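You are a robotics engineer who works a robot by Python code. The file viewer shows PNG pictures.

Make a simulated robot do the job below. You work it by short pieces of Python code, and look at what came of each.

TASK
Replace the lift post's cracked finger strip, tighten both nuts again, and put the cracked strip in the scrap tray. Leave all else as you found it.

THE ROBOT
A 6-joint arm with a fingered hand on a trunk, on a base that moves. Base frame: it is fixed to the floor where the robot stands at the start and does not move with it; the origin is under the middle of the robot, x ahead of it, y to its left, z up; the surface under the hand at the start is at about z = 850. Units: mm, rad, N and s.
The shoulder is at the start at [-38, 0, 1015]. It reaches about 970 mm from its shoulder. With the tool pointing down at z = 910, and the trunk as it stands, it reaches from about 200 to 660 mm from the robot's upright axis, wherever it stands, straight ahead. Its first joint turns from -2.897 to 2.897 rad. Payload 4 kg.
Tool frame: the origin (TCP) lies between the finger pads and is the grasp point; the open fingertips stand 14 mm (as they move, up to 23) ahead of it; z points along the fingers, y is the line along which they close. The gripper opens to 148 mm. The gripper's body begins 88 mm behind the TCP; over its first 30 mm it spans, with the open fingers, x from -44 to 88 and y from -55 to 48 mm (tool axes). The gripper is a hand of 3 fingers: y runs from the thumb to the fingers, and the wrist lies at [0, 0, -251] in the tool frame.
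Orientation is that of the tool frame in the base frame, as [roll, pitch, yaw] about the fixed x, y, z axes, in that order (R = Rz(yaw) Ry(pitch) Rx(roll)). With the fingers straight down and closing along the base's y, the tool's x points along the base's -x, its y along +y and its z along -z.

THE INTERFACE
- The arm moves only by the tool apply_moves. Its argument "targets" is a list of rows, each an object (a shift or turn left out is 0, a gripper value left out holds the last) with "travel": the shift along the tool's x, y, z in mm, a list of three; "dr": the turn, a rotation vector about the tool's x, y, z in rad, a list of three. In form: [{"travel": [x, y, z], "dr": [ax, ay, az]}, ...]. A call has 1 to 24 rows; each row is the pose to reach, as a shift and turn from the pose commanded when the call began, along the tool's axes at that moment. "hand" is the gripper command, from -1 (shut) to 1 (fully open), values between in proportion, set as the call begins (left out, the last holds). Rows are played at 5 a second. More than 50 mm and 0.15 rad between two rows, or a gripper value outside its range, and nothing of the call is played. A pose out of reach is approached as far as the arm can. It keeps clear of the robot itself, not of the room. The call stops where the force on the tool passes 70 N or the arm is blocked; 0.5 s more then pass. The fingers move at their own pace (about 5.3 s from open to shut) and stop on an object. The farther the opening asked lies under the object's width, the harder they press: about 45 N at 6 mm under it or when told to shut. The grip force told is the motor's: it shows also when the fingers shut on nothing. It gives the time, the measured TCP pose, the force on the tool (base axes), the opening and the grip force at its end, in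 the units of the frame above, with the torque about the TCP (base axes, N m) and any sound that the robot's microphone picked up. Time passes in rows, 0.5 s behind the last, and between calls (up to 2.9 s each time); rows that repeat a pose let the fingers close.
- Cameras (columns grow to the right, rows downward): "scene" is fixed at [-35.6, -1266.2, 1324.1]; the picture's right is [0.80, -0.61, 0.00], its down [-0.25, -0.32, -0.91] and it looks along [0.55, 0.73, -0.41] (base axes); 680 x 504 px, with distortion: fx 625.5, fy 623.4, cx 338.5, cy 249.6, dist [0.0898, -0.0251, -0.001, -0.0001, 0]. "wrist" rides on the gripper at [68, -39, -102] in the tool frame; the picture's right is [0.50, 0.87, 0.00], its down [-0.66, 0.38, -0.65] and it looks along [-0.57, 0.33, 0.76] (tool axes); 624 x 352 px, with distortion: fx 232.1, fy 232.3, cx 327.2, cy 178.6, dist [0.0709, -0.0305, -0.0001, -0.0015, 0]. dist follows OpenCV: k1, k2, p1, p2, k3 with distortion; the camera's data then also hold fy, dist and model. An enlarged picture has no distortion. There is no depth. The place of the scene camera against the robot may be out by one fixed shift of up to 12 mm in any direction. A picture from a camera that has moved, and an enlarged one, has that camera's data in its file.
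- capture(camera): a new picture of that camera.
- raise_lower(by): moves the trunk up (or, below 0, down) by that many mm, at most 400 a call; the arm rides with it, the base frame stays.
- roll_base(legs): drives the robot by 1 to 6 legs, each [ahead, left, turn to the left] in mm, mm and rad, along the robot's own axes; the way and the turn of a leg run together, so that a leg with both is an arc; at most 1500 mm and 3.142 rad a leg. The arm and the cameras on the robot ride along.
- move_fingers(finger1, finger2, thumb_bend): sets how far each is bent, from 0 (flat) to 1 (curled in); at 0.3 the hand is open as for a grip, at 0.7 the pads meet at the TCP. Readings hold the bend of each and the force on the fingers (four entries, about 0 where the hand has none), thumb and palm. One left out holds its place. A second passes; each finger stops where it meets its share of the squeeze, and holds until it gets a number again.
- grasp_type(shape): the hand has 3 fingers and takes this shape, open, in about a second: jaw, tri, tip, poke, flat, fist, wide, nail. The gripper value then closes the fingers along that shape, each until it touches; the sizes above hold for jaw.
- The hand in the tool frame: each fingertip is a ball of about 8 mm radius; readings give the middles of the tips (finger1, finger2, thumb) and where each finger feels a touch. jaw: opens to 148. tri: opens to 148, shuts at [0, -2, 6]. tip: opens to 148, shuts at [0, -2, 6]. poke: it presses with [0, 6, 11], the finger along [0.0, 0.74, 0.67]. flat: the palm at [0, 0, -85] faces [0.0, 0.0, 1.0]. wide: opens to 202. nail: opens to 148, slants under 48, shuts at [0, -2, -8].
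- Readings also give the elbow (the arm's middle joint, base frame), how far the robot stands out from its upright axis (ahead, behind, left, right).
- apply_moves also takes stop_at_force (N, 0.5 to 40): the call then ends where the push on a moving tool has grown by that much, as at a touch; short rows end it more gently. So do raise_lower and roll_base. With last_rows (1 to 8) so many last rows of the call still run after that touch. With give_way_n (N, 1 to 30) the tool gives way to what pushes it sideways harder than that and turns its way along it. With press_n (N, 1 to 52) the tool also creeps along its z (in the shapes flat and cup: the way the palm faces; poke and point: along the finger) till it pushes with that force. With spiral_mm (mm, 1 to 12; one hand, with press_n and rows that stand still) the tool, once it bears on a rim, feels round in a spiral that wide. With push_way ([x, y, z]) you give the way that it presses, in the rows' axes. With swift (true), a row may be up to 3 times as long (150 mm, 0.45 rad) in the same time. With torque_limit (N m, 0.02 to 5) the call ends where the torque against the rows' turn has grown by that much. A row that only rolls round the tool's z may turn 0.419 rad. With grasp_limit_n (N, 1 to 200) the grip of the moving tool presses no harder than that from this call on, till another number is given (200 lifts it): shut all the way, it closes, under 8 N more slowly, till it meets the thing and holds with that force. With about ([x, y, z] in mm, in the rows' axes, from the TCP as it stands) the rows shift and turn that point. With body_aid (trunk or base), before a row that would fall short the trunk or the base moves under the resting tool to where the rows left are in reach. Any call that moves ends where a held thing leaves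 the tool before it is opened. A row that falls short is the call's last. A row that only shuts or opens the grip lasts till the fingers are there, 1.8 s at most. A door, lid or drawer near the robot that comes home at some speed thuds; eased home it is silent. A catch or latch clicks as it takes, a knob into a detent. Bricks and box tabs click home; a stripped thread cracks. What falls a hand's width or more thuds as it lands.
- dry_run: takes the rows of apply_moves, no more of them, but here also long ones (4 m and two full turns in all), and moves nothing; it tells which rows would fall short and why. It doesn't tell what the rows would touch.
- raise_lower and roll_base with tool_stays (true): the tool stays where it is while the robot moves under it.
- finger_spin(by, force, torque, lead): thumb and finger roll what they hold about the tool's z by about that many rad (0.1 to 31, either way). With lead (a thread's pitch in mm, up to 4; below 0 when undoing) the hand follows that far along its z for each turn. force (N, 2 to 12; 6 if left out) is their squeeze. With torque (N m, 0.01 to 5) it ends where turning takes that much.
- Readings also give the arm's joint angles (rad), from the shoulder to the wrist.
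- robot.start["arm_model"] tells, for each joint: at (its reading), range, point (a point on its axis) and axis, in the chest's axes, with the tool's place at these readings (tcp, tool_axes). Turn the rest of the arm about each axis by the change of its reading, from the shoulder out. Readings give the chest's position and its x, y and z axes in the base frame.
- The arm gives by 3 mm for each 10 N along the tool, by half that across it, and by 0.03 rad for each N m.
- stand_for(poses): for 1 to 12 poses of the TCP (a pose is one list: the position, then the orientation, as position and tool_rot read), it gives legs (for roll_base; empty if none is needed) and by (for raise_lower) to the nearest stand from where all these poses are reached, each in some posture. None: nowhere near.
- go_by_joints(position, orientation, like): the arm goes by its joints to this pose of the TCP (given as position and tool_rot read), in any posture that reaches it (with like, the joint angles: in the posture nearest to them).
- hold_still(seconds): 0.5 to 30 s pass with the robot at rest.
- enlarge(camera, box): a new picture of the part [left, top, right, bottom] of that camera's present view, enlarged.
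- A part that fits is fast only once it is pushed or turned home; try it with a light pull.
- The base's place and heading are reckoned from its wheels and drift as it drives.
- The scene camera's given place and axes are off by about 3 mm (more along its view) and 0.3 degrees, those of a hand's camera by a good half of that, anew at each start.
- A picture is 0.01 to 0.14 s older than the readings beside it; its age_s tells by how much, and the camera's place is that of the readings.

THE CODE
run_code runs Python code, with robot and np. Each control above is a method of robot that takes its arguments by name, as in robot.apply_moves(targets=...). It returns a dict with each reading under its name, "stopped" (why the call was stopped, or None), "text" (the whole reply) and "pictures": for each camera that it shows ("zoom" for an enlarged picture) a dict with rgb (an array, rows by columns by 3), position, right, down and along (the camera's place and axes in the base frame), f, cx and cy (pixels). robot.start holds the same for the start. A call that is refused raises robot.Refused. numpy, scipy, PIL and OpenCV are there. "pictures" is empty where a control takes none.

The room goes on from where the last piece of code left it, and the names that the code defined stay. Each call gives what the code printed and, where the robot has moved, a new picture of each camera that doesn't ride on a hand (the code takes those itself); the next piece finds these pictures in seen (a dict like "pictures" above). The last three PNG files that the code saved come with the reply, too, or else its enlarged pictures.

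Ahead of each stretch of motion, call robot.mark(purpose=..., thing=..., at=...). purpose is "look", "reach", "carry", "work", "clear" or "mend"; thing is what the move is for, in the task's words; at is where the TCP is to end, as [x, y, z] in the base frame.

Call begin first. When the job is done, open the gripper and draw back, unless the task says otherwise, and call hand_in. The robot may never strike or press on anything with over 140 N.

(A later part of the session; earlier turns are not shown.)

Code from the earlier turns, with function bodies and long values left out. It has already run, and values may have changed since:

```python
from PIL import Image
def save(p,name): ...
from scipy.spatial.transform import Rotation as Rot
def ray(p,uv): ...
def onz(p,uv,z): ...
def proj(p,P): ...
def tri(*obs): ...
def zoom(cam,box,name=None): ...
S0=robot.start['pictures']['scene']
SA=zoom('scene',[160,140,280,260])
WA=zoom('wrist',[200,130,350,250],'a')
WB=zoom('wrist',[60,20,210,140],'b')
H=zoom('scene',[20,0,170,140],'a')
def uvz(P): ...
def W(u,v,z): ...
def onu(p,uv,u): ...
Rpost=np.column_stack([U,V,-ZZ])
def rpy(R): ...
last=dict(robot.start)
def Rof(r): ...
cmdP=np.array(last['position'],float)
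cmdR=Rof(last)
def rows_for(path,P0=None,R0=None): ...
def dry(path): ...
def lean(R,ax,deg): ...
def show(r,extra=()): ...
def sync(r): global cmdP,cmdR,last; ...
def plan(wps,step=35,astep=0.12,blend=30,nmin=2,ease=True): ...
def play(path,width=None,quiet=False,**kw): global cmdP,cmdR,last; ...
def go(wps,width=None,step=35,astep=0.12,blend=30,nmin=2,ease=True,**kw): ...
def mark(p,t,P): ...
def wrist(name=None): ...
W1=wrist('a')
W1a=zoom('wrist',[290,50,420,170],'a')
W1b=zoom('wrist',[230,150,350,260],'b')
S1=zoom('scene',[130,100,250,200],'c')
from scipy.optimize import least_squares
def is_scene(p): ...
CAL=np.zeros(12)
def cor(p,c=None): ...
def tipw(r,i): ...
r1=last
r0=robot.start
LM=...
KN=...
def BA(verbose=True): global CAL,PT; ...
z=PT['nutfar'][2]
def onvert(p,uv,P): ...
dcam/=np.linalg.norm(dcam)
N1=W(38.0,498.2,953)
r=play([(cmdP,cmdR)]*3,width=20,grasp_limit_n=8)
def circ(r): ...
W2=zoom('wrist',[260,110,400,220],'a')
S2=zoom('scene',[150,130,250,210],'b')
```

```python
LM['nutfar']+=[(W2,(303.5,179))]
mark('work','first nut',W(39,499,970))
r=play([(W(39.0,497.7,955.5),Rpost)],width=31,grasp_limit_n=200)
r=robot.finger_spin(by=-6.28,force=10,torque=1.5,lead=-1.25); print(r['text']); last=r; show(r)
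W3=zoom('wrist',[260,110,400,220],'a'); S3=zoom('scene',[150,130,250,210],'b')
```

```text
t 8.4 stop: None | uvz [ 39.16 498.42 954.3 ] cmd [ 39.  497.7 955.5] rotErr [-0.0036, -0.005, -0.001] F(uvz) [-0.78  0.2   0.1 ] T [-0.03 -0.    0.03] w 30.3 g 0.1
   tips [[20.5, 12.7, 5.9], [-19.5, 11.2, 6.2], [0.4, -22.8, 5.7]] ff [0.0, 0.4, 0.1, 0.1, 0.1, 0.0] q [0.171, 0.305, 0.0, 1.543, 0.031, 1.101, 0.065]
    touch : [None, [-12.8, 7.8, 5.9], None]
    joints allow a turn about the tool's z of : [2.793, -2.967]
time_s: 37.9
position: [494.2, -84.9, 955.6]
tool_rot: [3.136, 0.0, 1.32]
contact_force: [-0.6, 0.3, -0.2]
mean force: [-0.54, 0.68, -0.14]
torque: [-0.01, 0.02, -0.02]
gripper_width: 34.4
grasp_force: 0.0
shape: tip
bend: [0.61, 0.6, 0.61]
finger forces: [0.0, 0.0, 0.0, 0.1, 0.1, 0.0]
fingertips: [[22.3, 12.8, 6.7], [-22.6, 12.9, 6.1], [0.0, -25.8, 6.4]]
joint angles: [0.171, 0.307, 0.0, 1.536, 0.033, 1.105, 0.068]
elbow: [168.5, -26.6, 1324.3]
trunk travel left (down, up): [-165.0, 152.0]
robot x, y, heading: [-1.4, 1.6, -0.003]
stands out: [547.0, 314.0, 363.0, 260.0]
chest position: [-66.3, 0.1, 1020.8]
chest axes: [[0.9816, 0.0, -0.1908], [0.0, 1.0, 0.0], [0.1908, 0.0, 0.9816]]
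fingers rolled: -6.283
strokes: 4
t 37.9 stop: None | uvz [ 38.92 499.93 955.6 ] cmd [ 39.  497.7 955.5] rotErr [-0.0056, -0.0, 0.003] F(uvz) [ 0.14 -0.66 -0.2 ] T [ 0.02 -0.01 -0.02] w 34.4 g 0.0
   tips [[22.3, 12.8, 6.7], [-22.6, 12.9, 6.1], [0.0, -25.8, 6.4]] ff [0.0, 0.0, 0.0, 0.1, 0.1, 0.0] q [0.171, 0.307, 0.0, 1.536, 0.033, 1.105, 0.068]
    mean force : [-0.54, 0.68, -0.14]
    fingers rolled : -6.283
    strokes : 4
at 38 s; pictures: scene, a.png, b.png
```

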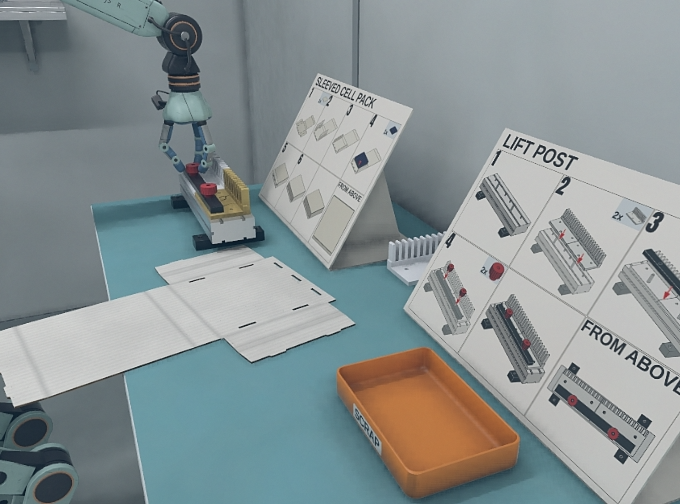

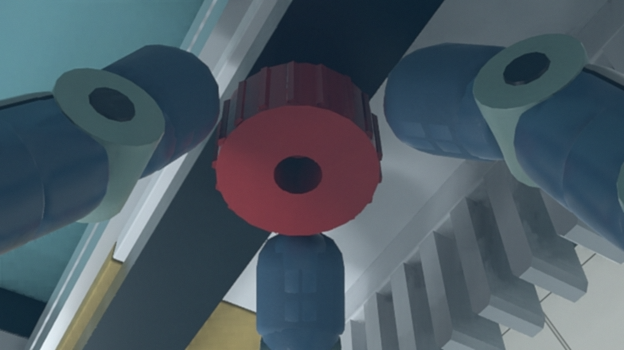

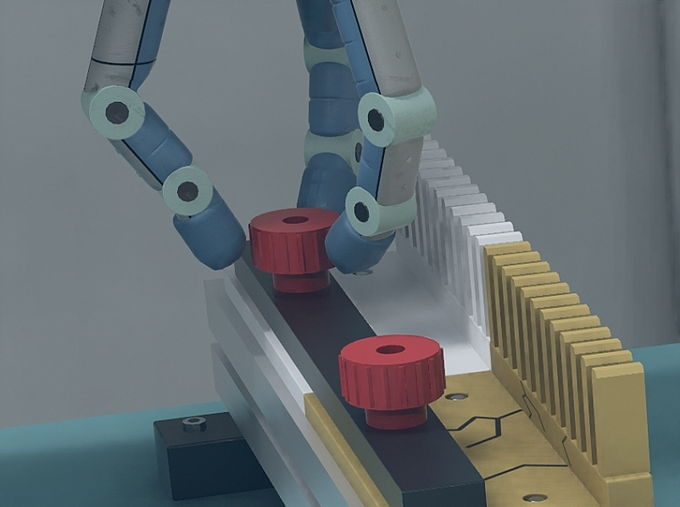

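```python
import time
t=time.time()
r=robot.finger_spin(by=-31,force=10,torque=1.5,lead=-1.25); sync(r); show(r); print(time.time()-t)
W4=zoom('wrist',[260,110,400,220],'a'); S4=zoom('scene',[150,130,250,210],'b')
```

```text
t 105.3 stop: None | uvz [ 37.96 501.41 958.9 ] cmd [ 37.96 501.41 958.9 ] rotErr [0.0, 0.0, 0.0] F(uvz) [-0.1   0.44  0.5 ] T [0.   0.01 0.02] w 35.0 g 0.0
   tips [[22.3, 12.8, 6.7], [-21.9, 13.5, 5.6], [-0.2, -25.2, 4.0]] ff [0.1, 0.0, 0.1, 0.1, 0.1, 0.1] q [0.18, 0.307, 0.0, 1.527, 0.045, 1.122, -2.566]
    mean force : [-0.86, 0.42, 0.18]
    fingers rolled : -18.326
    strokes : 7
85.16692042350769
at 105 s; pictures: scene, a.png, b.png
```

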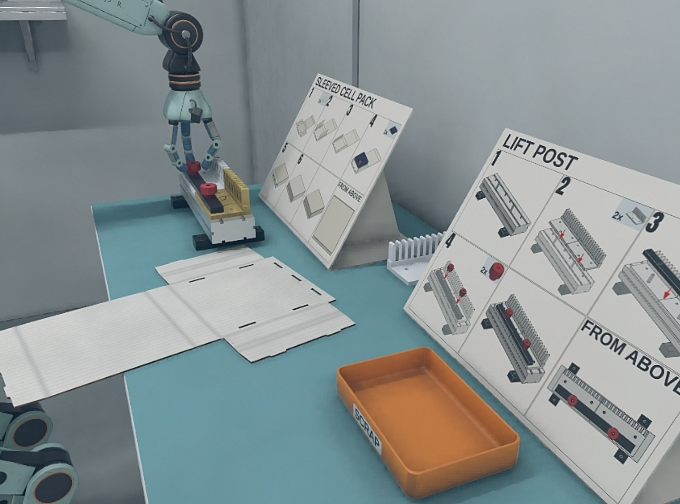

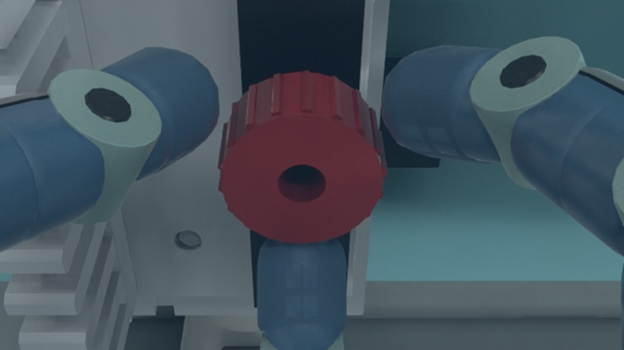

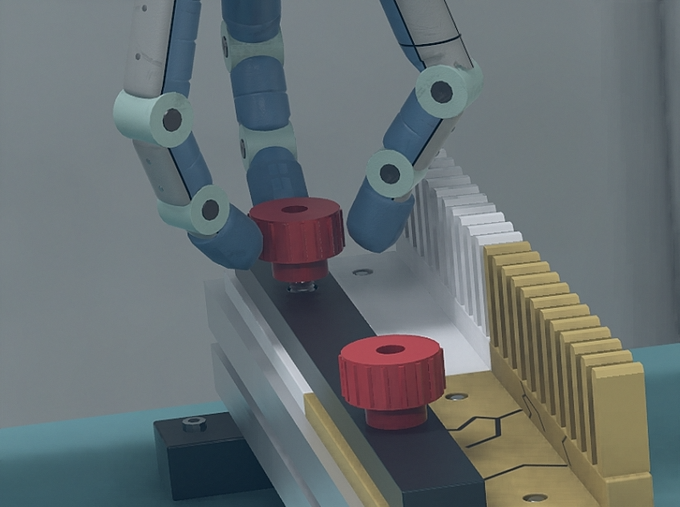

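```python
print(r['text']); r4=r
W4f=wrist('a')
W4b=zoom('wrist',[250,20,410,140],'b')
print(uvz(onvert(S4,(295,209),PT['nutfar'])),uvz(onvert(S3,(295.5,219.5),PT['nutfar'])),uvz(onvert(S2,(296,223.5),PT['nutfar'])))
print([uvz(tipw(r,i)) for i in range(3)])
```

```text
time_s: 105.3
position: [495.4, -86.2, 958.9]
tool_rot: [3.135, 0.004, -2.342]
contact_force: [0.4, -0.2, 0.5]
mean force: [-0.86, 0.42, 0.18]
torque: [0.01, 0.0, 0.02]
gripper_width: 35.0
grasp_force: 0.0
shape: tip
bend: [0.61, 0.61, 0.6]
finger forces: [0.1, 0.0, 0.1, 0.1, 0.1, 0.1]
fingertips: [[22.3, 12.8, 6.7], [-21.9, 13.5, 5.6], [-0.2, -25.2, 4.0]]
joint angles: [0.18, 0.307, 0.0, 1.527, 0.045, 1.122, -2.566]
elbow: [172.3, -28.5, 1326.1]
trunk travel left (down, up): [-165.0, 152.0]
robot x, y, heading: [-1.4, 1.6, -0.003]
stands out: [549.0, 314.0, 363.0, 260.0]
chest position: [-66.3, 0.1, 1020.8]
chest axes: [[0.9816, 0.0, -0.1908], [0.0, 1.0, 0.0], [0.1908, 0.0, 0.9816]]
fingers rolled: -18.326
strokes: 7
[ 38.   499.31 958.26] [ 38.03 499.16 954.74] [ 38.02 499.2  953.38]
[array([ 25.09, 479.15, 952.2 ]), array([ 63.71, 500.64, 953.48]), array([ 25.57, 523.32, 954.73])]
at 105 s; pictures: a.png, b.png
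```

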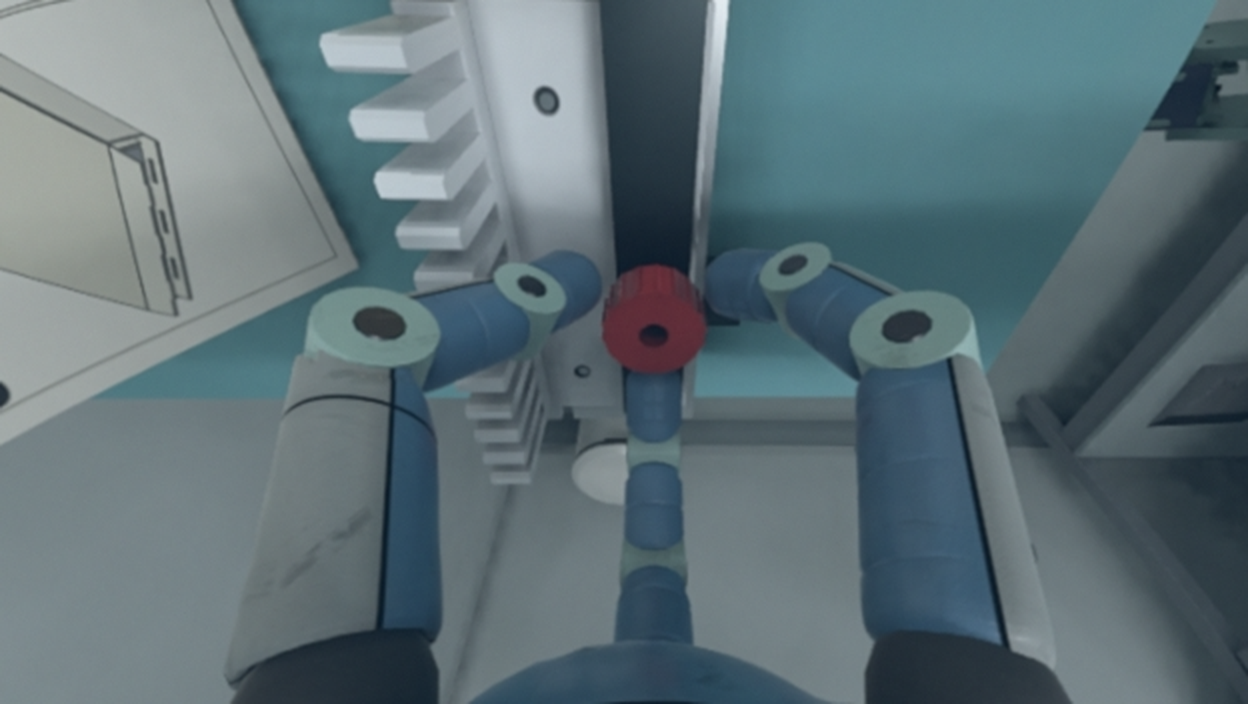

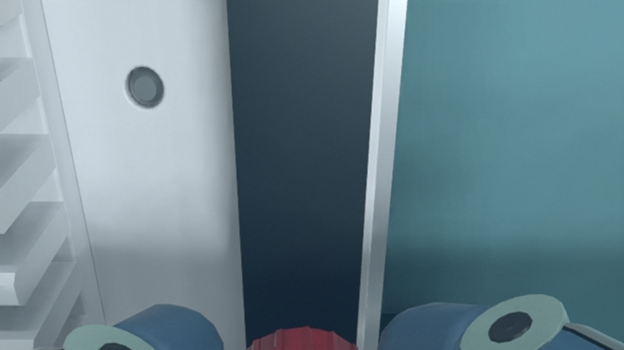

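```python
LM['pinWnear']+=[(W4b,(145,87.5))]; LM['pinWfar']+=[(W4,(188.5,240.5)),(S4,(362.5,272))]
LM['nut4']=[(W4,(302,183)),(S4,(295,209))]
BA()
def nudge(du,dv,dz,n=1,**kw): return play([(cmdP+W(du,dv,dz)*(i+1)/n,cmdR) for i in range(n)],**kw)
r=nudge(0.5,-3,0)
r=robot.finger_spin(by=-31,force=10,lead=-1.25); sync(r); show(r)
W5=zoom('wrist',[260,110,400,220],'a'); S5=zoom('scene',[150,130,250,210],'b')
```

```text
[0.8339, -0.0486, 3.3923, -0.0004, 0.0034, -0.0031, -0.0191, -0.4445, -1.3756, 0.0028, -0.0031, 0.0001] rms 0.9004601687437381
nutfar [ 38.05 499.39 952.96] [0.38, 0.04, 0.24, 0.39, 0.85]
nutnear [-105.04  498.78  953.3 ] [0.24, 0.1, 0.32]
boltfar [ 85.85 466.79 873.48] [0.19, 0.58, 0.68]
boltnear [-153.42  465.83  874.28] [0.22, 0.15, 0.28]
pinY [-55.84 527.71 919.2 ] [0.28, 0.18, 0.12, 0.07]
pinWnear [-11.97 528.13 918.95] [0.08, 0.19, 0.06, 0.18]
pinWfar [ 87.17 528.63 919.02] [0.14, 0.39, 0.17, 0.31, 0.39, 0.36]
pinYnear [-154.87  527.45  919.21] [0.14, 0.14]
barcorner [-167.95  487.    930.86] [0.4, 0.1, 0.28]
barcorner2 [-168.13  510.68  930.39] [0.24, 0.37, 0.13]
ymid [-32.93 486.5  918.08] [1.42, 0.15, 2.14]
nut4 [ 37.14 499.4  958.11] [0.08, 0.07]
[[1.3, -1.3], [-0.3, -1.3], [0.1, -0.7], [0.1, 0.0], [0.0, -1.0], [0.2, -0.8], [0.1, -0.2], [-0.4, 1.3], [-1.0, 1.0]]
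t 105.8 stop: None | uvz [ 37.49 498.74 960.  ] cmd [ 38.46 498.41 958.9 ] rotErr [0.002, -0.0, 0.0] F(uvz) [-0.53 -0.07 -0.7 ] T [-0.    0.02 -0.01] w 34.9 g 0.1
   tips [[22.3, 12.8, 6.7], [-21.9, 13.5, 5.6], [-0.2, -25.2, 4.0]] ff [0.1, 0.0, 0.0, 0.0, 0.1, 0.1] q [0.18, 0.302, 0.0, 1.536, 0.045, 1.117, -2.566]
    joints allow a turn about the tool's z of : [5.585, -0.349]
t 119.9 stop: it has come off its thread and is still held | uvz [ 38.56 500.95 966.  ] cmd [ 38.56 500.95 966.  ] rotErr [0.0, 0.0, 0.0] F(uvz) [-0.14  1.07 -0.5 ] T [-0.01  0.01 -0.04] w 24.6 g 6.6
   tips [[18.8, 11.5, 6.1], [-17.0, 9.7, 6.1], [0.0, -20.1, 6.2]] ff [7.2, 7.0, 0.0, 0.0, 6.6, 0.0] q [0.176, 0.304, 0.0, 1.513, 0.044, 1.136, -2.562]
    touch : [[14.3, 7.4, 5.8], [-12.3, 5.9, 5.7], [0.3, -13.3, 5.7]]
    fingers rolled : -3.142
    strokes : 2
at 120 s; pictures: scene, a.png, b.png
```

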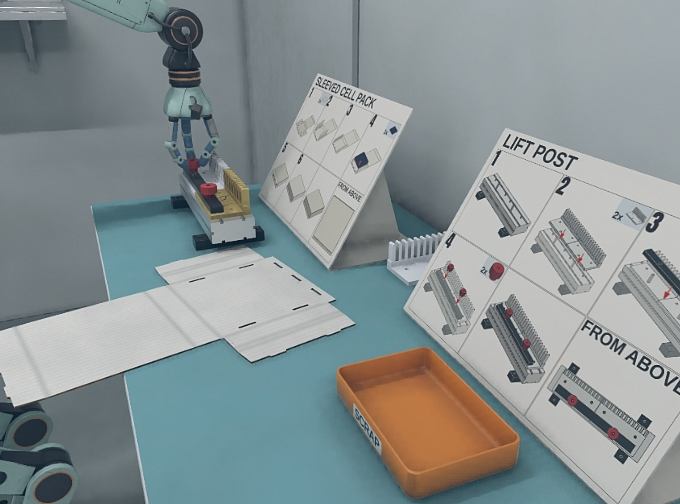

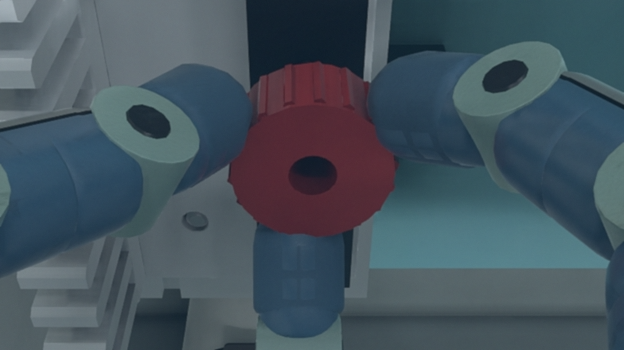

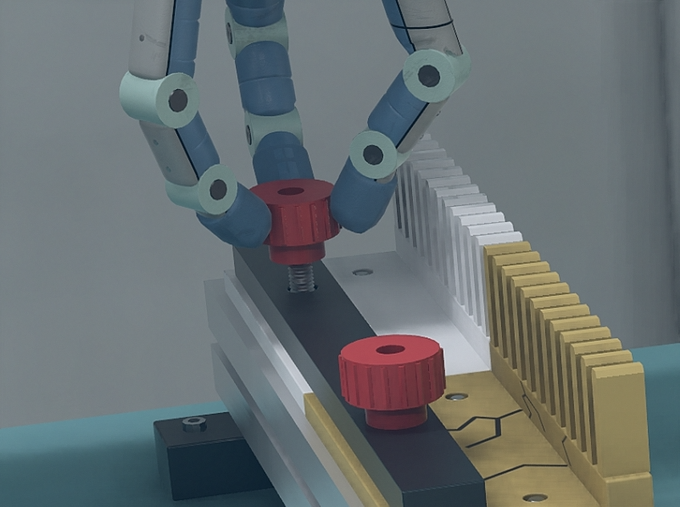

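```python
def yawR(a): return lean(Rpost,[0,0,1],np.degrees(a))   # turn about tool z from Rpost
def yawof(R): return Rot.from_matrix(Rpost.T@R).as_rotvec()[2]
a0=yawof(cmdR); print(a0)
PK1=(60,350); aP1=-1.3
mark('carry','first nut',W(*PK1,875))
p=uvz(cmdP)
r=go([(W(p[0],p[1]-1,1000),cmdR),(W(55,385,990),yawR(-1.9)),(W(*PK1,925),yawR(aP1)),(W(*PK1,884),yawR(aP1))],step=22,blend=[15,40,30])
r=nudge(0,0,-16,n=8,stop_at_force=2)
print(r['text'][:300])
W6=wrist('a'); S6=zoom('scene',[80,150,200,240],'b')
```

```text
-2.6182244710654485
t 124.1 stop: None | uvz [ 62.07 349.66 884.5 ] cmd [ 60. 350. 884.] rotErr [-0.0016, 0.004, 0.003] F(uvz) [ 0.1   0.39 -0.5 ] T [-0.    0.02 -0.02] w 24.4 g 31.4
   tips [[18.4, 10.3, 5.3], [-16.0, 9.3, 5.4], [0.7, -16.7, 5.0]] ff [29.6, 29.2, 0.0, 0.0, 29.8, 0.1] q [0.072, 0.073, 0.0, 2.145, 0.021, 0.735, -1.136]
    touch : [[14.7, 8.4, 5.4], [-11.8, 7.2, 5.3], [-0.3, -13.1, 5.5]]
    joints allow a turn about the tool's z of : [4.014, -1.745]
t 126.0 stop: stopped in row 7: the force on the tool changed by as much as was asked; the commanded pose now lies on the row's line, as far along as the tool got | uvz [ 61.25 350.07 872.2 ] cmd [ 61.25 350.07 872.2 ] rotErr [0.0, 0.0, 0.0] F(uvz) [-0.12 -0.07  0.9 ] T [-0.   -0.01 -0.03] w 24.6 g 35.8
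   tips [[18.0, 11.4, 5.4], [-16.0, 9.3, 5.4], [0.7, -16.7, 5.0]] ff [34.0, 34.5, 0.1, 0.0, 33.9, 0.0] q [0.072, 0.096, 0.0, 2.155, 0.023, 0.702, -1.138]
    touch : [[13.6, 8.3, 5.3], [-12.6, 6.4, 4.5], [0.2, -12.6, 4.7]]
    joints allow a turn about the tool's z of : [4.014, -1.745]
    stopped in row 7 : the force on the tool changed by as much as was asked; the commanded pose now lies on the row's line, as far along as the tool got
time_s: 126.0
position: [354.4, -26.5, 872.2]
tool_rot: [3.14, -0.004, 2.621]
contact_force: [-0.1, -0.1, 0.9]
torque: [-0.01, 0.0, -0.03]
gripper_width: 24.6
grasp_force: 35.8
shape: tip
bend: [0.64, 0.65, 0.64]
finger forces: [34.0, 34.5, 0.1, 0.0, 33.9, 0.0]
fingertips: [[18.0, 11.4, 5.4], [-16.0
at 126 s; pictures: scene, a.png, b.png
```

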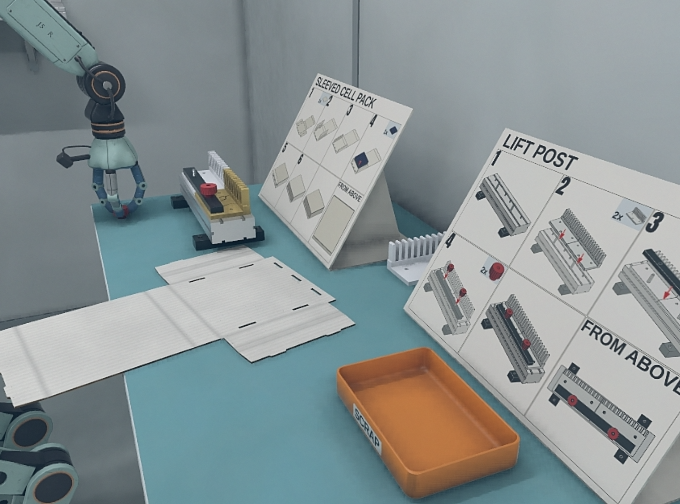

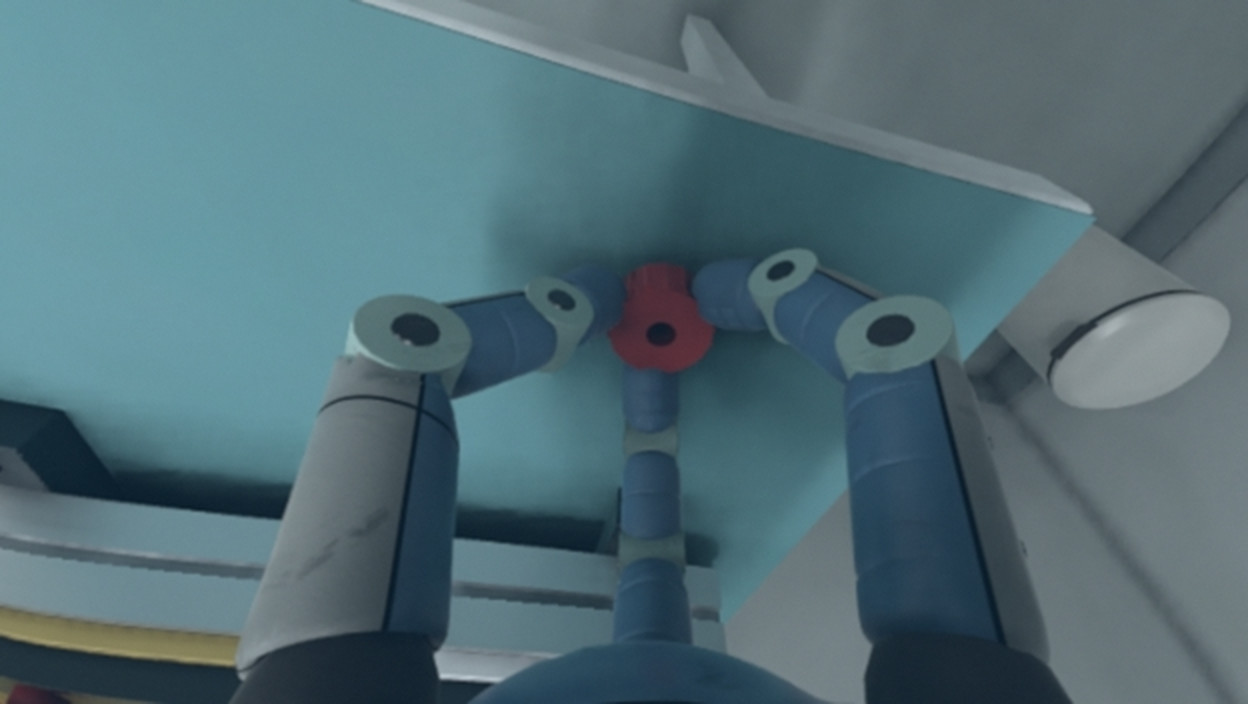

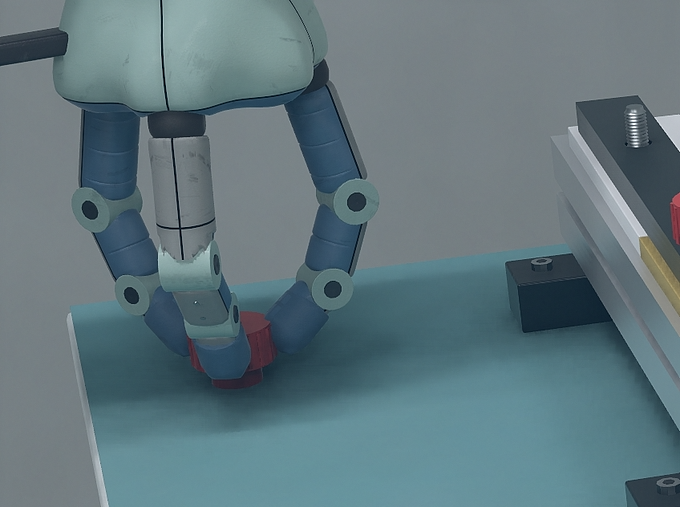

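```python
mark('clear','first nut',cmdP+[0,0,60])
r=nudge(0,0,0,n=3,width=42); rP1=r
W7=zoom('wrist',[260,110,400,220],'a'); S7=zoom('scene',[80,150,200,240])
N2=W(-104.5,497.7,955)
mark('reach','second nut',N2)
p=uvz(cmdP)
r=go([(W(p[0],p[1],935),cmdR),(W(10,400,1000),yawR(-0.8)),(N2+[0,0,50],Rpost),(N2+[0,0,22],Rpost)],step=28,blend=[25,45,25])
W8=zoom('wrist',[260,90,400,200],'b'); S8=zoom('scene',[100,140,250,250],'c')
```

```text
t 127.4 stop: None | uvz [ 61.25 350.07 872.1 ] cmd [ 61.25 350.07 872.2 ] rotErr [0.0, 0.0, 0.0] F(uvz) [ 0.34  0.53 -0.2 ] T [-0.03  0.01  0.02] w 42.3 g 0.1
   tips [[25.8, 14.4, 5.3], [-25.1, 13.7, 5.4], [0.0, -29.0, 6.2]] ff [0.0, 0.1, 0.0, 0.0, 0.1, 0.0] q [0.072, 0.096, 0.0, 2.157, 0.023, 0.7, -1.138]
    mean force : [0.21, 0.06, 0.54]
    joints allow a turn about the tool's z of : [4.014, -1.745]
t 131.2 stop: None | uvz [-105.54  498.11  976.9 ] cmd [-104.5  497.7  977. ] rotErr [0.0006, -0.0, -0.006] F(uvz) [-0.53  0.34 -1.1 ] T [-0.02 -0.01  0.02] w 42.3 g 0.0
   tips [[25.3, 15.3, 5.5], [-25.1, 13.7, 5.4], [0.0, -29.0, 6.2]] ff [0.0, 0.0, 0.0, 0.1, 0.0, 0.0] q [0.466, 0.321, 0.0, 1.475, 0.094, 1.176, -0.253]
    joints allow a turn about the tool's z of : [3.142, -2.618]
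at 131 s; pictures: scene, a.png, b.png, c.png
```

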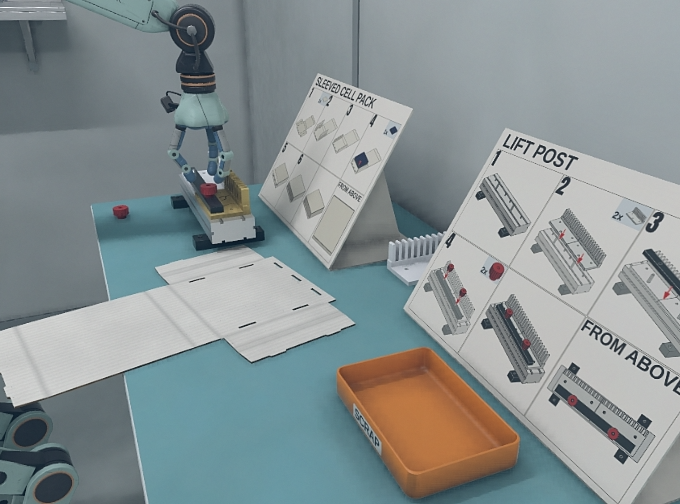

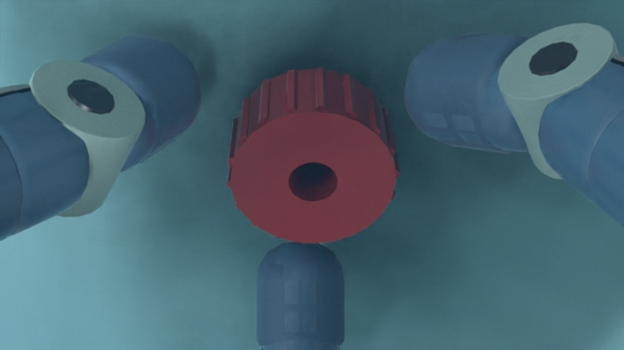

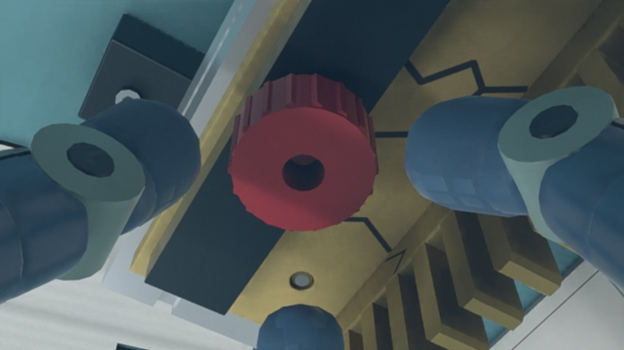

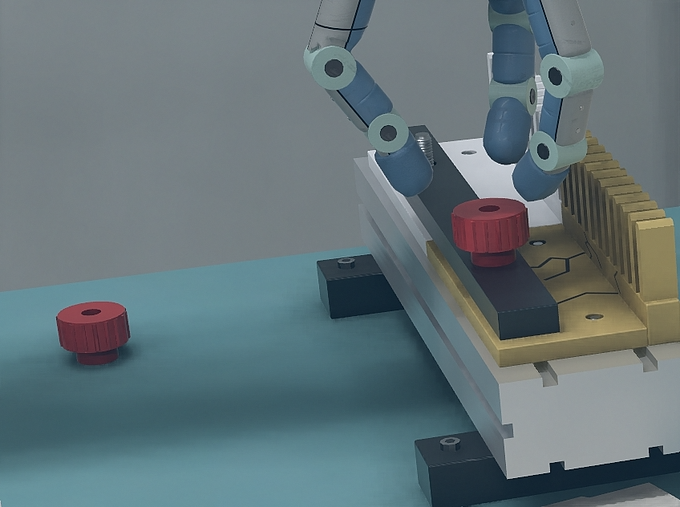

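```python
LM['nutnear']+=[(W8,(303.5,172.5)),(S8,(489,208.5))]
LM['pinYnear']+=[(W8,(301.5,281)),(S8,(594,317))]
LM['barcorner']+=[(W8,(145,282))]; LM['barcorner2']+=[(W8,(224.5,315))]
LM['park1']=[(W7,(313,181.5)),(S8,(91,312))]
del LM['ymid']
BA()
mark('work','second nut',W(-104.5,499,966))
r=go([(W(-104.2,497.3,955),Rpost)],width=36,step=10)
r=robot.finger_spin(by=-31,force=10,torque=1.5,lead=-1.25); sync(r); show(r)
W9=zoom('wrist',[260,110,400,220],'a'); S9=zoom('scene',[160,150,260,230],'b')
```

```text
[-4.2635, 3.2424, 2.5231, 0.0013, 0.007, -0.0005, 0.0102, -0.1043, -0.9206, 0.0034, -0.0041, 0.0056] rms 0.8244211918658816
nutfar [ 37.7  499.43 952.86] [0.31, 0.07, 0.25, 0.61, 0.72]
nutnear [-105.21  498.03  952.8 ] [0.14, 0.06, 0.7, 0.54, 0.06]
boltfar [ 85.73 467.12 873.49] [0.15, 0.51, 0.28]
boltnear [-153.34  465.12  873.73] [0.09, 0.19, 0.25]
pinY [-56.18 527.36 918.91] [0.17, 0.26, 0.22, 0.22]
pinWnear [-12.03 527.91 919.3 ] [0.67, 0.33, 0.17, 0.51]
pinWfar [ 86.79 528.87 919.06] [0.18, 0.46, 0.37, 0.21, 0.14, 0.27]
pinYnear [-155.21  526.49  918.61] [0.24, 0.29, 0.81, 0.05]
barcorner [-167.94  485.98  930.25] [0.31, 0.27, 0.68, 0.83]
barcorner2 [-168.27  509.63  929.77] [0.36, 0.22, 0.54, 0.86]
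nut4 [ 37.83 499.49 957.69] [0.04, 0.04]
park1 [ 63.31 349.35 872.16] [0.25, 0.23]
[[1.3, -1.5], [-0.3, -1.7], [-0.1, -0.9], [0.1, -0.5], [-0.1, -1.2], [0.4, -1.0], [0.2, -0.2], [0.2, 0.9], [-1.1, 0.9]]
t 132.4 stop: None | uvz [-104.91  497.74  955.1 ] cmd [-104.2  497.3  955. ] rotErr [0.0006, -0.0, -0.006] F(uvz) [-0.44  0.32  0.7 ] T [-0.02 -0.01  0.01] w 34.7 g 0.1
   tips [[22.5, 12.6, 6.6], [-21.2, 12.9, 6.0], [0.4, -25.9, 6.2]] ff [0.0, 0.0, 0.0, 0.0, 0.0, 0.0] q [0.463, 0.339, 0.0, 1.515, 0.096, 1.121, -0.255]
    joints allow a turn about the tool's z of : [3.142, -2.618]
t 167.0 stop: the grip shut on nothing | uvz [-113.8  490.3  968.8] cmd [-113.8  490.3  968.8] rotErr [0.0, 0.0, 0.0] F(uvz) [ 0.17  0.27 -1.  ] T [ 0.01 -0.02 -0.02] w 0.0 g 9.9
   tips [[5.4, 4.0, 7.1], [-6.2, 4.0, 5.3], [-0.1, -4.9, 6.0]] ff [0.0, 0.1, 0.0, 0.0, 0.0, 0.1] q [0.485, 0.321, 0.0, 1.504, 0.098, 1.157, -1.306]
    mean force : [-0.28, 0.25, 1.39]
    fingers rolled : -2.426
    strokes : 3
at 167 s; pictures: scene, a.png, b.png
```

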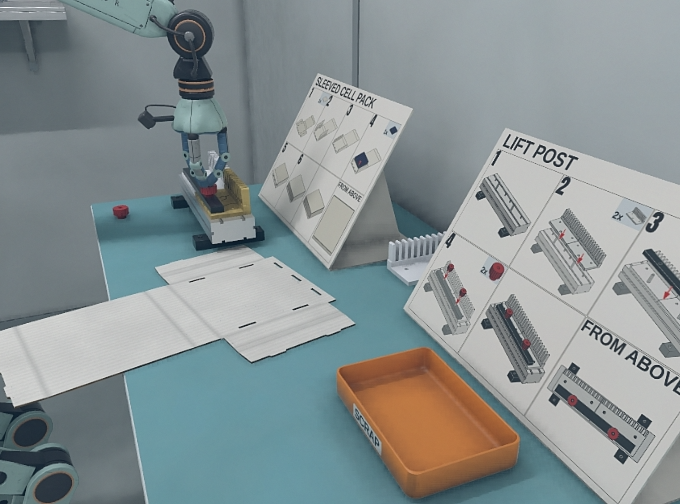

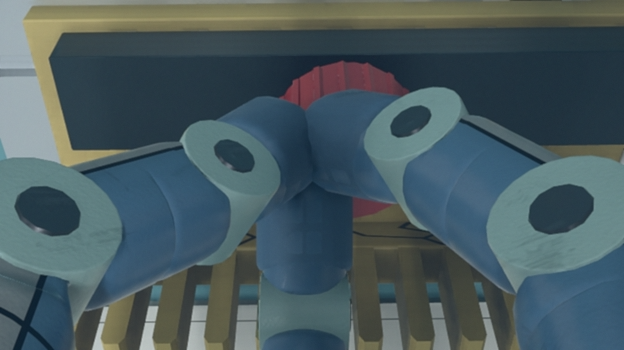

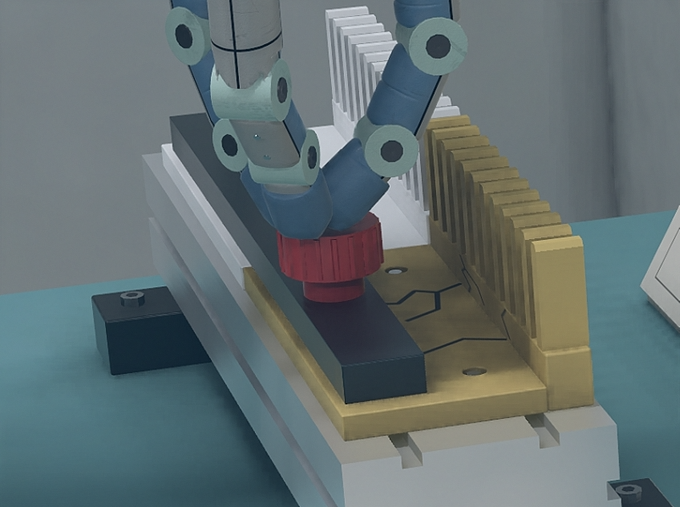

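```python
print(r['text'])
S10=zoom('scene',[150,130,250,210],'a')
Image.fromarray(np.hstack([S5['rgb'][230:507,280:680],S10['rgb'][230:507,280:680]])).resize((1600,554),Image.LANCZOS).save('b.png')
W10=wrist('c'); print(yawof(cmdR),[uvz(tipw(r,i)) for i in range(3)])
for uv in [(425,203),(459,200)]: print(uvz(onu(cor(SA),uv,-172)))
for uv in [(300,321),(301,336),(436,303),(436,279),(465,275),(467,312),(300,351),(484,325)]: print(uvz(onu(cor(SA),uv,-176)))
```

```text
time_s: 167.0
position: [447.4, -230.6, 968.8]
tool_rot: [-3.14, -0.008, 2.357]
contact_force: [0.3, 0.1, -1.0]
mean force: [-0.28, 0.25, 1.39]
torque: [-0.02, 0.02, -0.02]
gripper_width: 0.0
grasp_force: 9.9
shape: tip
bend: [0.7, 0.7, 0.7]
finger forces: [0.0, 0.1, 0.0, 0.0, 0.0, 0.1]
fingertips: [[5.4, 4.0, 7.1], [-6.2, 4.0, 5.3], [-0.1, -4.9, 6.0]]
joint angles: [0.485, 0.321, 0.0, 1.504, 0.098, 1.157, -1.306]
elbow: [162.2, -70.4, 1329.4]
trunk travel left (down, up): [-165.0, 152.0]
robot x, y, heading: [-1.4, 1.6, -0.003]
stands out: [505.0, 314.0, 363.0, 286.0]
chest position: [-66.3, 0.1, 1020.8]
chest axes: [[0.9816, 0.0, -0.1908], [0.0, 1.0, 0.0], [0.1908, 0.0, 0.9816]]
fingers rolled: -2.426
strokes: 3
stopped: the grip shut on nothing
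-1.0340408517020894 [array([-107.59,  487.65,  961.74]), array([-113.52,  497.63,  963.44]), array([-118.05,  487.83,  962.81])]
[-172.    541.89  962.19]
[-172.    556.9   961.62]
[-176.    483.39  918.2 ]
[-176.    483.28  911.37]
[-176.    542.97  917.71]
[-176.    543.62  928.69]
[-176.    556.59  928.7 ]
[-176.    556.54  911.55]
[-176.    482.31  904.63]
[-176.    563.86  904.37]
at 167 s; pictures: a.png, b.png, c.png
```

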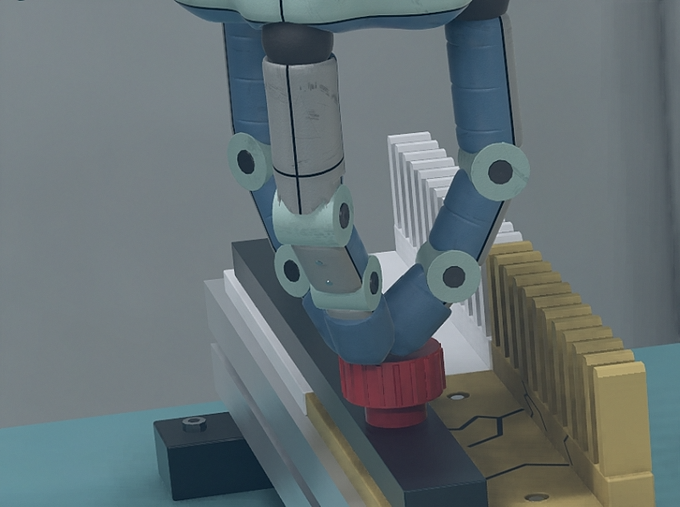

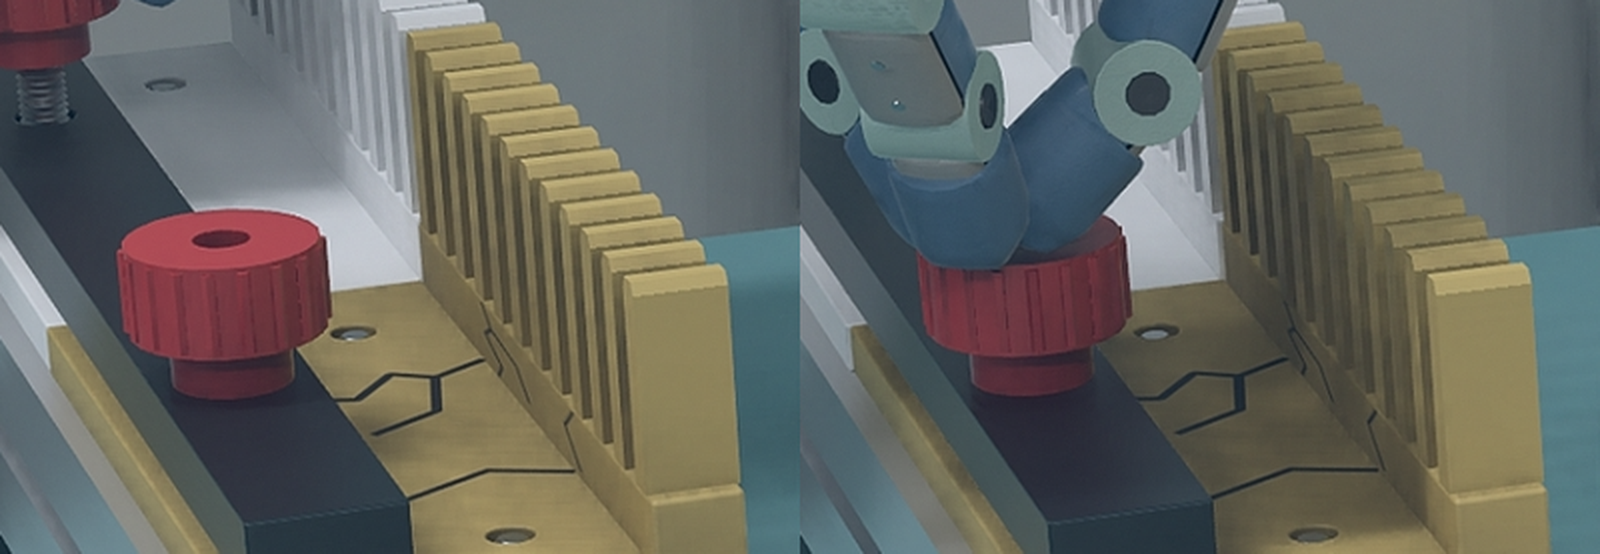

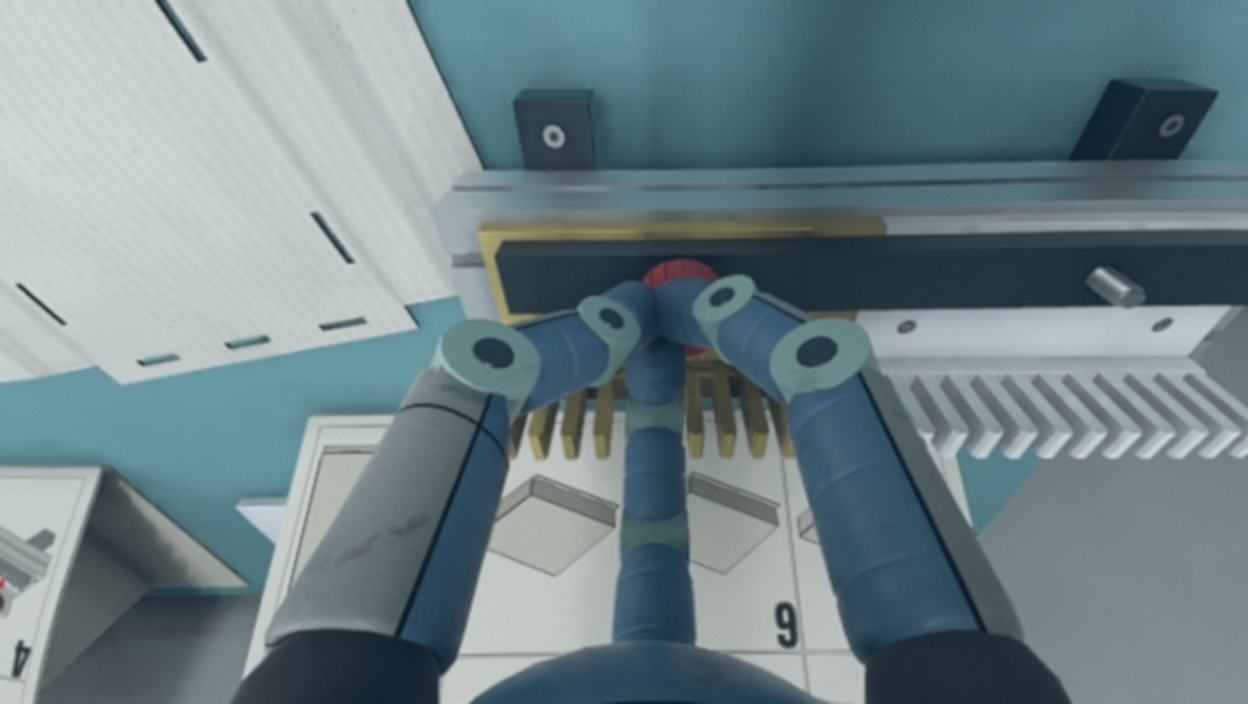

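```python
mark('mend','second nut',W(-104.8,498,954))
r=go([(W(-109,494,974),yawR(-0.75)),(W(-104.8,497.8,972),yawR(-0.4))],width=38,step=6,astep=0.14,ease=False)
def roll(a0,a1,P0,P1=None,mx=0.41):
    P1=P0 if P1 is None else P1
    n=2
    while True:
        k=np.arange(n); w=np.minimum(1,np.minimum((k+1)/2,(n-k)/2))
        if abs(a1-a0)*w.max()/w.sum()<=mx: break
        n+=1
    return [(P0+(P1-P0)*s,yawR(a0+(a1-a0)*s)) for s in np.cumsum(w)/w.sum()]
r=play(roll(-0.4,2.62,cmdP.copy()))
W11=zoom('wrist',[260,90,400,200],'a'); S11=zoom('scene',[160,140,260,220],'b'); W11f=wrist('c')
```

```text
t 168.4 stop: None | uvz [-105.87  500.46  970.6 ] cmd [-104.8  497.8  972. ] rotErr [0.0026, -0.002, -0.002] F(uvz) [-0.03 -0.51  0.5 ] T [-0.   -0.05  0.  ] w 36.9 g 0.0
   tips [[23.2, 13.0, 6.1], [-23.3, 12.7, 5.7], [-0.3, -27.4, 5.9]] ff [0.1, 0.0, 0.0, 0.0, 0.1, 0.1] q [0.463, 0.33, 0.0, 1.477, 0.091, 1.164, -0.646]
    joints allow a turn about the tool's z of : [3.665, -2.269]
t 170.6 stop: None | uvz [-105.02  500.14  971.2 ] cmd [-104.8  497.8  972. ] rotErr [0.0026, 0.001, 0.003] F(uvz) [ 0.1  -0.02 -0.3 ] T [ 0.01 -0.01  0.  ] w 36.9 g 0.1
   tips [[23.2, 13.0, 6.1], [-23.3, 12.7, 5.7], [-0.3, -27.4, 5.9]] ff [0.0, 0.1, 0.0, 0.1, 0.0, 0.0] q [0.466, 0.326, 0.0, 1.484, 0.094, 1.161, 2.375]
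    joints allow a turn about the tool's z of : [0.524, -5.236]
at 171 s; pictures: scene, a.png, b.png, c.png
```

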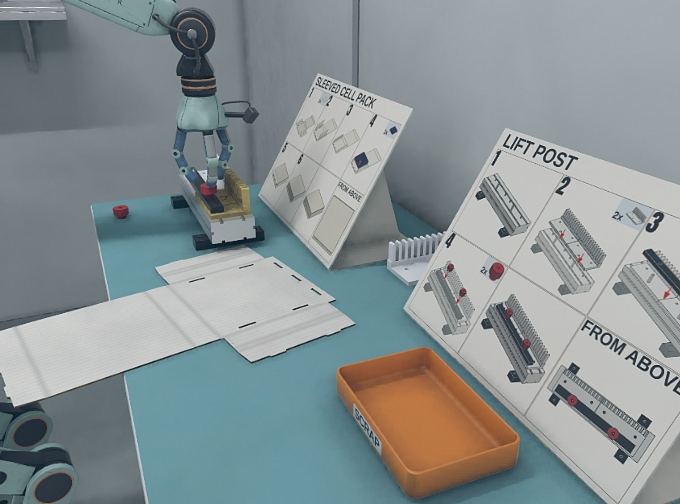

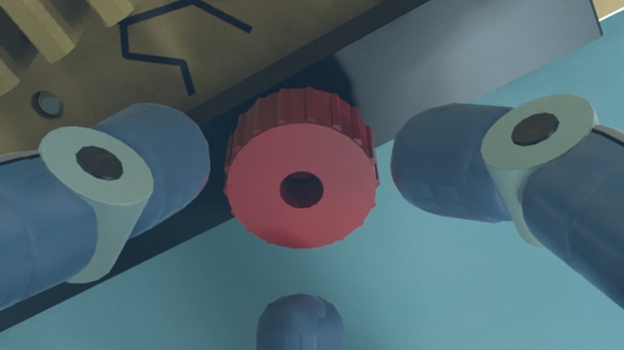

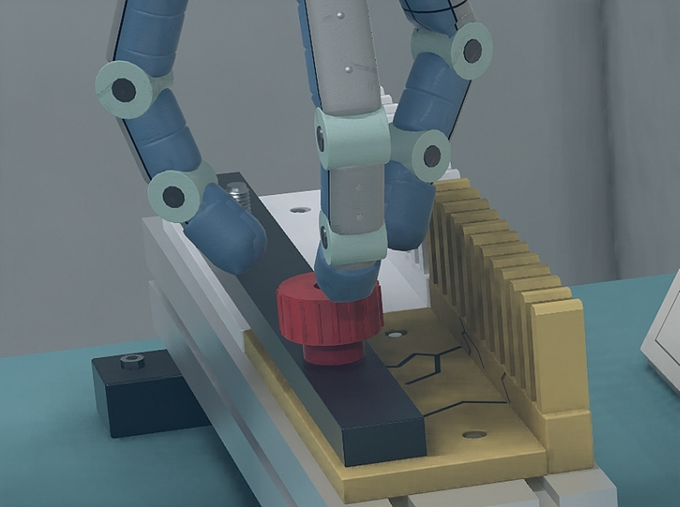

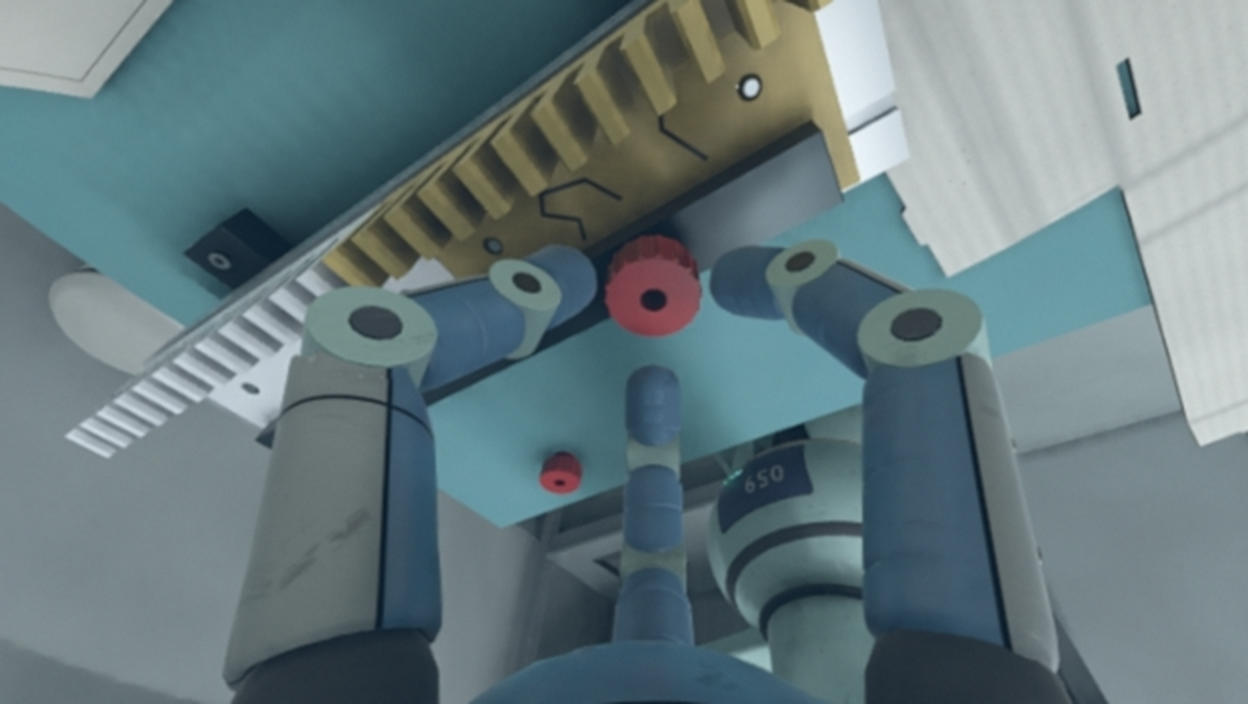

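```python
print(uvz(onz(cor(W11),(301.5,189.5),953.3)),uvz(onz(cor(W8),(303.5,172.5),952.8)))
sync(r); cmdR=yawR(2.62)
c=W(-105,498,953.5)
mark('work','second nut',c+[0,0,6])
r=go([(c,cmdR)],step=10)
def grip_turn(a0,a1,dz,lim=12,**kw):
    P=cmdP.copy()
    r=play([(P,yawR(a0))],width=18,grasp_limit_n=lim,quiet=True); print('  grip',r['gripper_width'],r['grasp_force'],circ(r),uvz(np.array(r['contact_force'])))
    if r['stopped']: show(r); return r
    try: return play(roll(a0,a1,P,P+[0,0,dz]),**kw)
    except robot.Refused as e:
        print('refused',e); return play(roll(a0,a1,P),**kw)
r=grip_turn(2.62,-2.58,1.03,torque_limit=0.8)
S12=zoom('scene',[150,130,250,210],'a'); W12=zoom('wrist',[260,110,400,220],'b')
```

```text
[-103.78  497.46  953.3 ] [-105.03  497.48  952.8 ]
t 171.4 stop: None | uvz [-104.37  498.64  953.7 ] cmd [-105.   498.   953.5] rotErr [0.0016, -0.002, -0.0] F(uvz) [-0.51 -0.39 -0.1 ] T [ 0.04 -0.02  0.04] w 36.9 g 0.0
   tips [[23.2, 13.0, 6.1], [-23.3, 12.7, 5.7], [-0.3, -27.4, 5.9]] ff [0.0, 0.0, 0.0, 0.0, 0.0, 0.0] q [0.461, 0.333, 0.0, 1.522, 0.096, 1.115, 2.372]
    joints allow a turn about the tool's z of : [0.524, -5.236]
  grip 26.0 8.5 (array([-105.42,  500.99]), np.float64(19.983884918194338), array([948.67, 948.68, 948.25])) [0.78 1.45 0.2 ]
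t 175.8 stop: None | uvz [-104.06  497.84  955.9 ] cmd [-105.    498.    954.53] rotErr [0.0016, -0.0, -0.0042] F(uvz) [ 0.81  3.2  -0.6 ] T [-0.01  0.   -0.02] w 25.8 g 12.1
   tips [[16.9, 10.2, 4.6], [-16.5, 9.7, 5.5], [0.3, -20.9, 5.5]] ff [10.4, 9.4, 0.1, 0.1, 12.9, 0.0] q [0.461, 0.335, 0.0, 1.517, 0.096, 1.117, -2.831]
    touch : [[13.5, 8.0, 5.0], [-11.7, 6.8, 5.4], [-0.2, -16.0, 5.1]]
    joints allow a turn about the tool's z of : [5.76, -0.175]
at 176 s; pictures: scene, a.png, b.png
```

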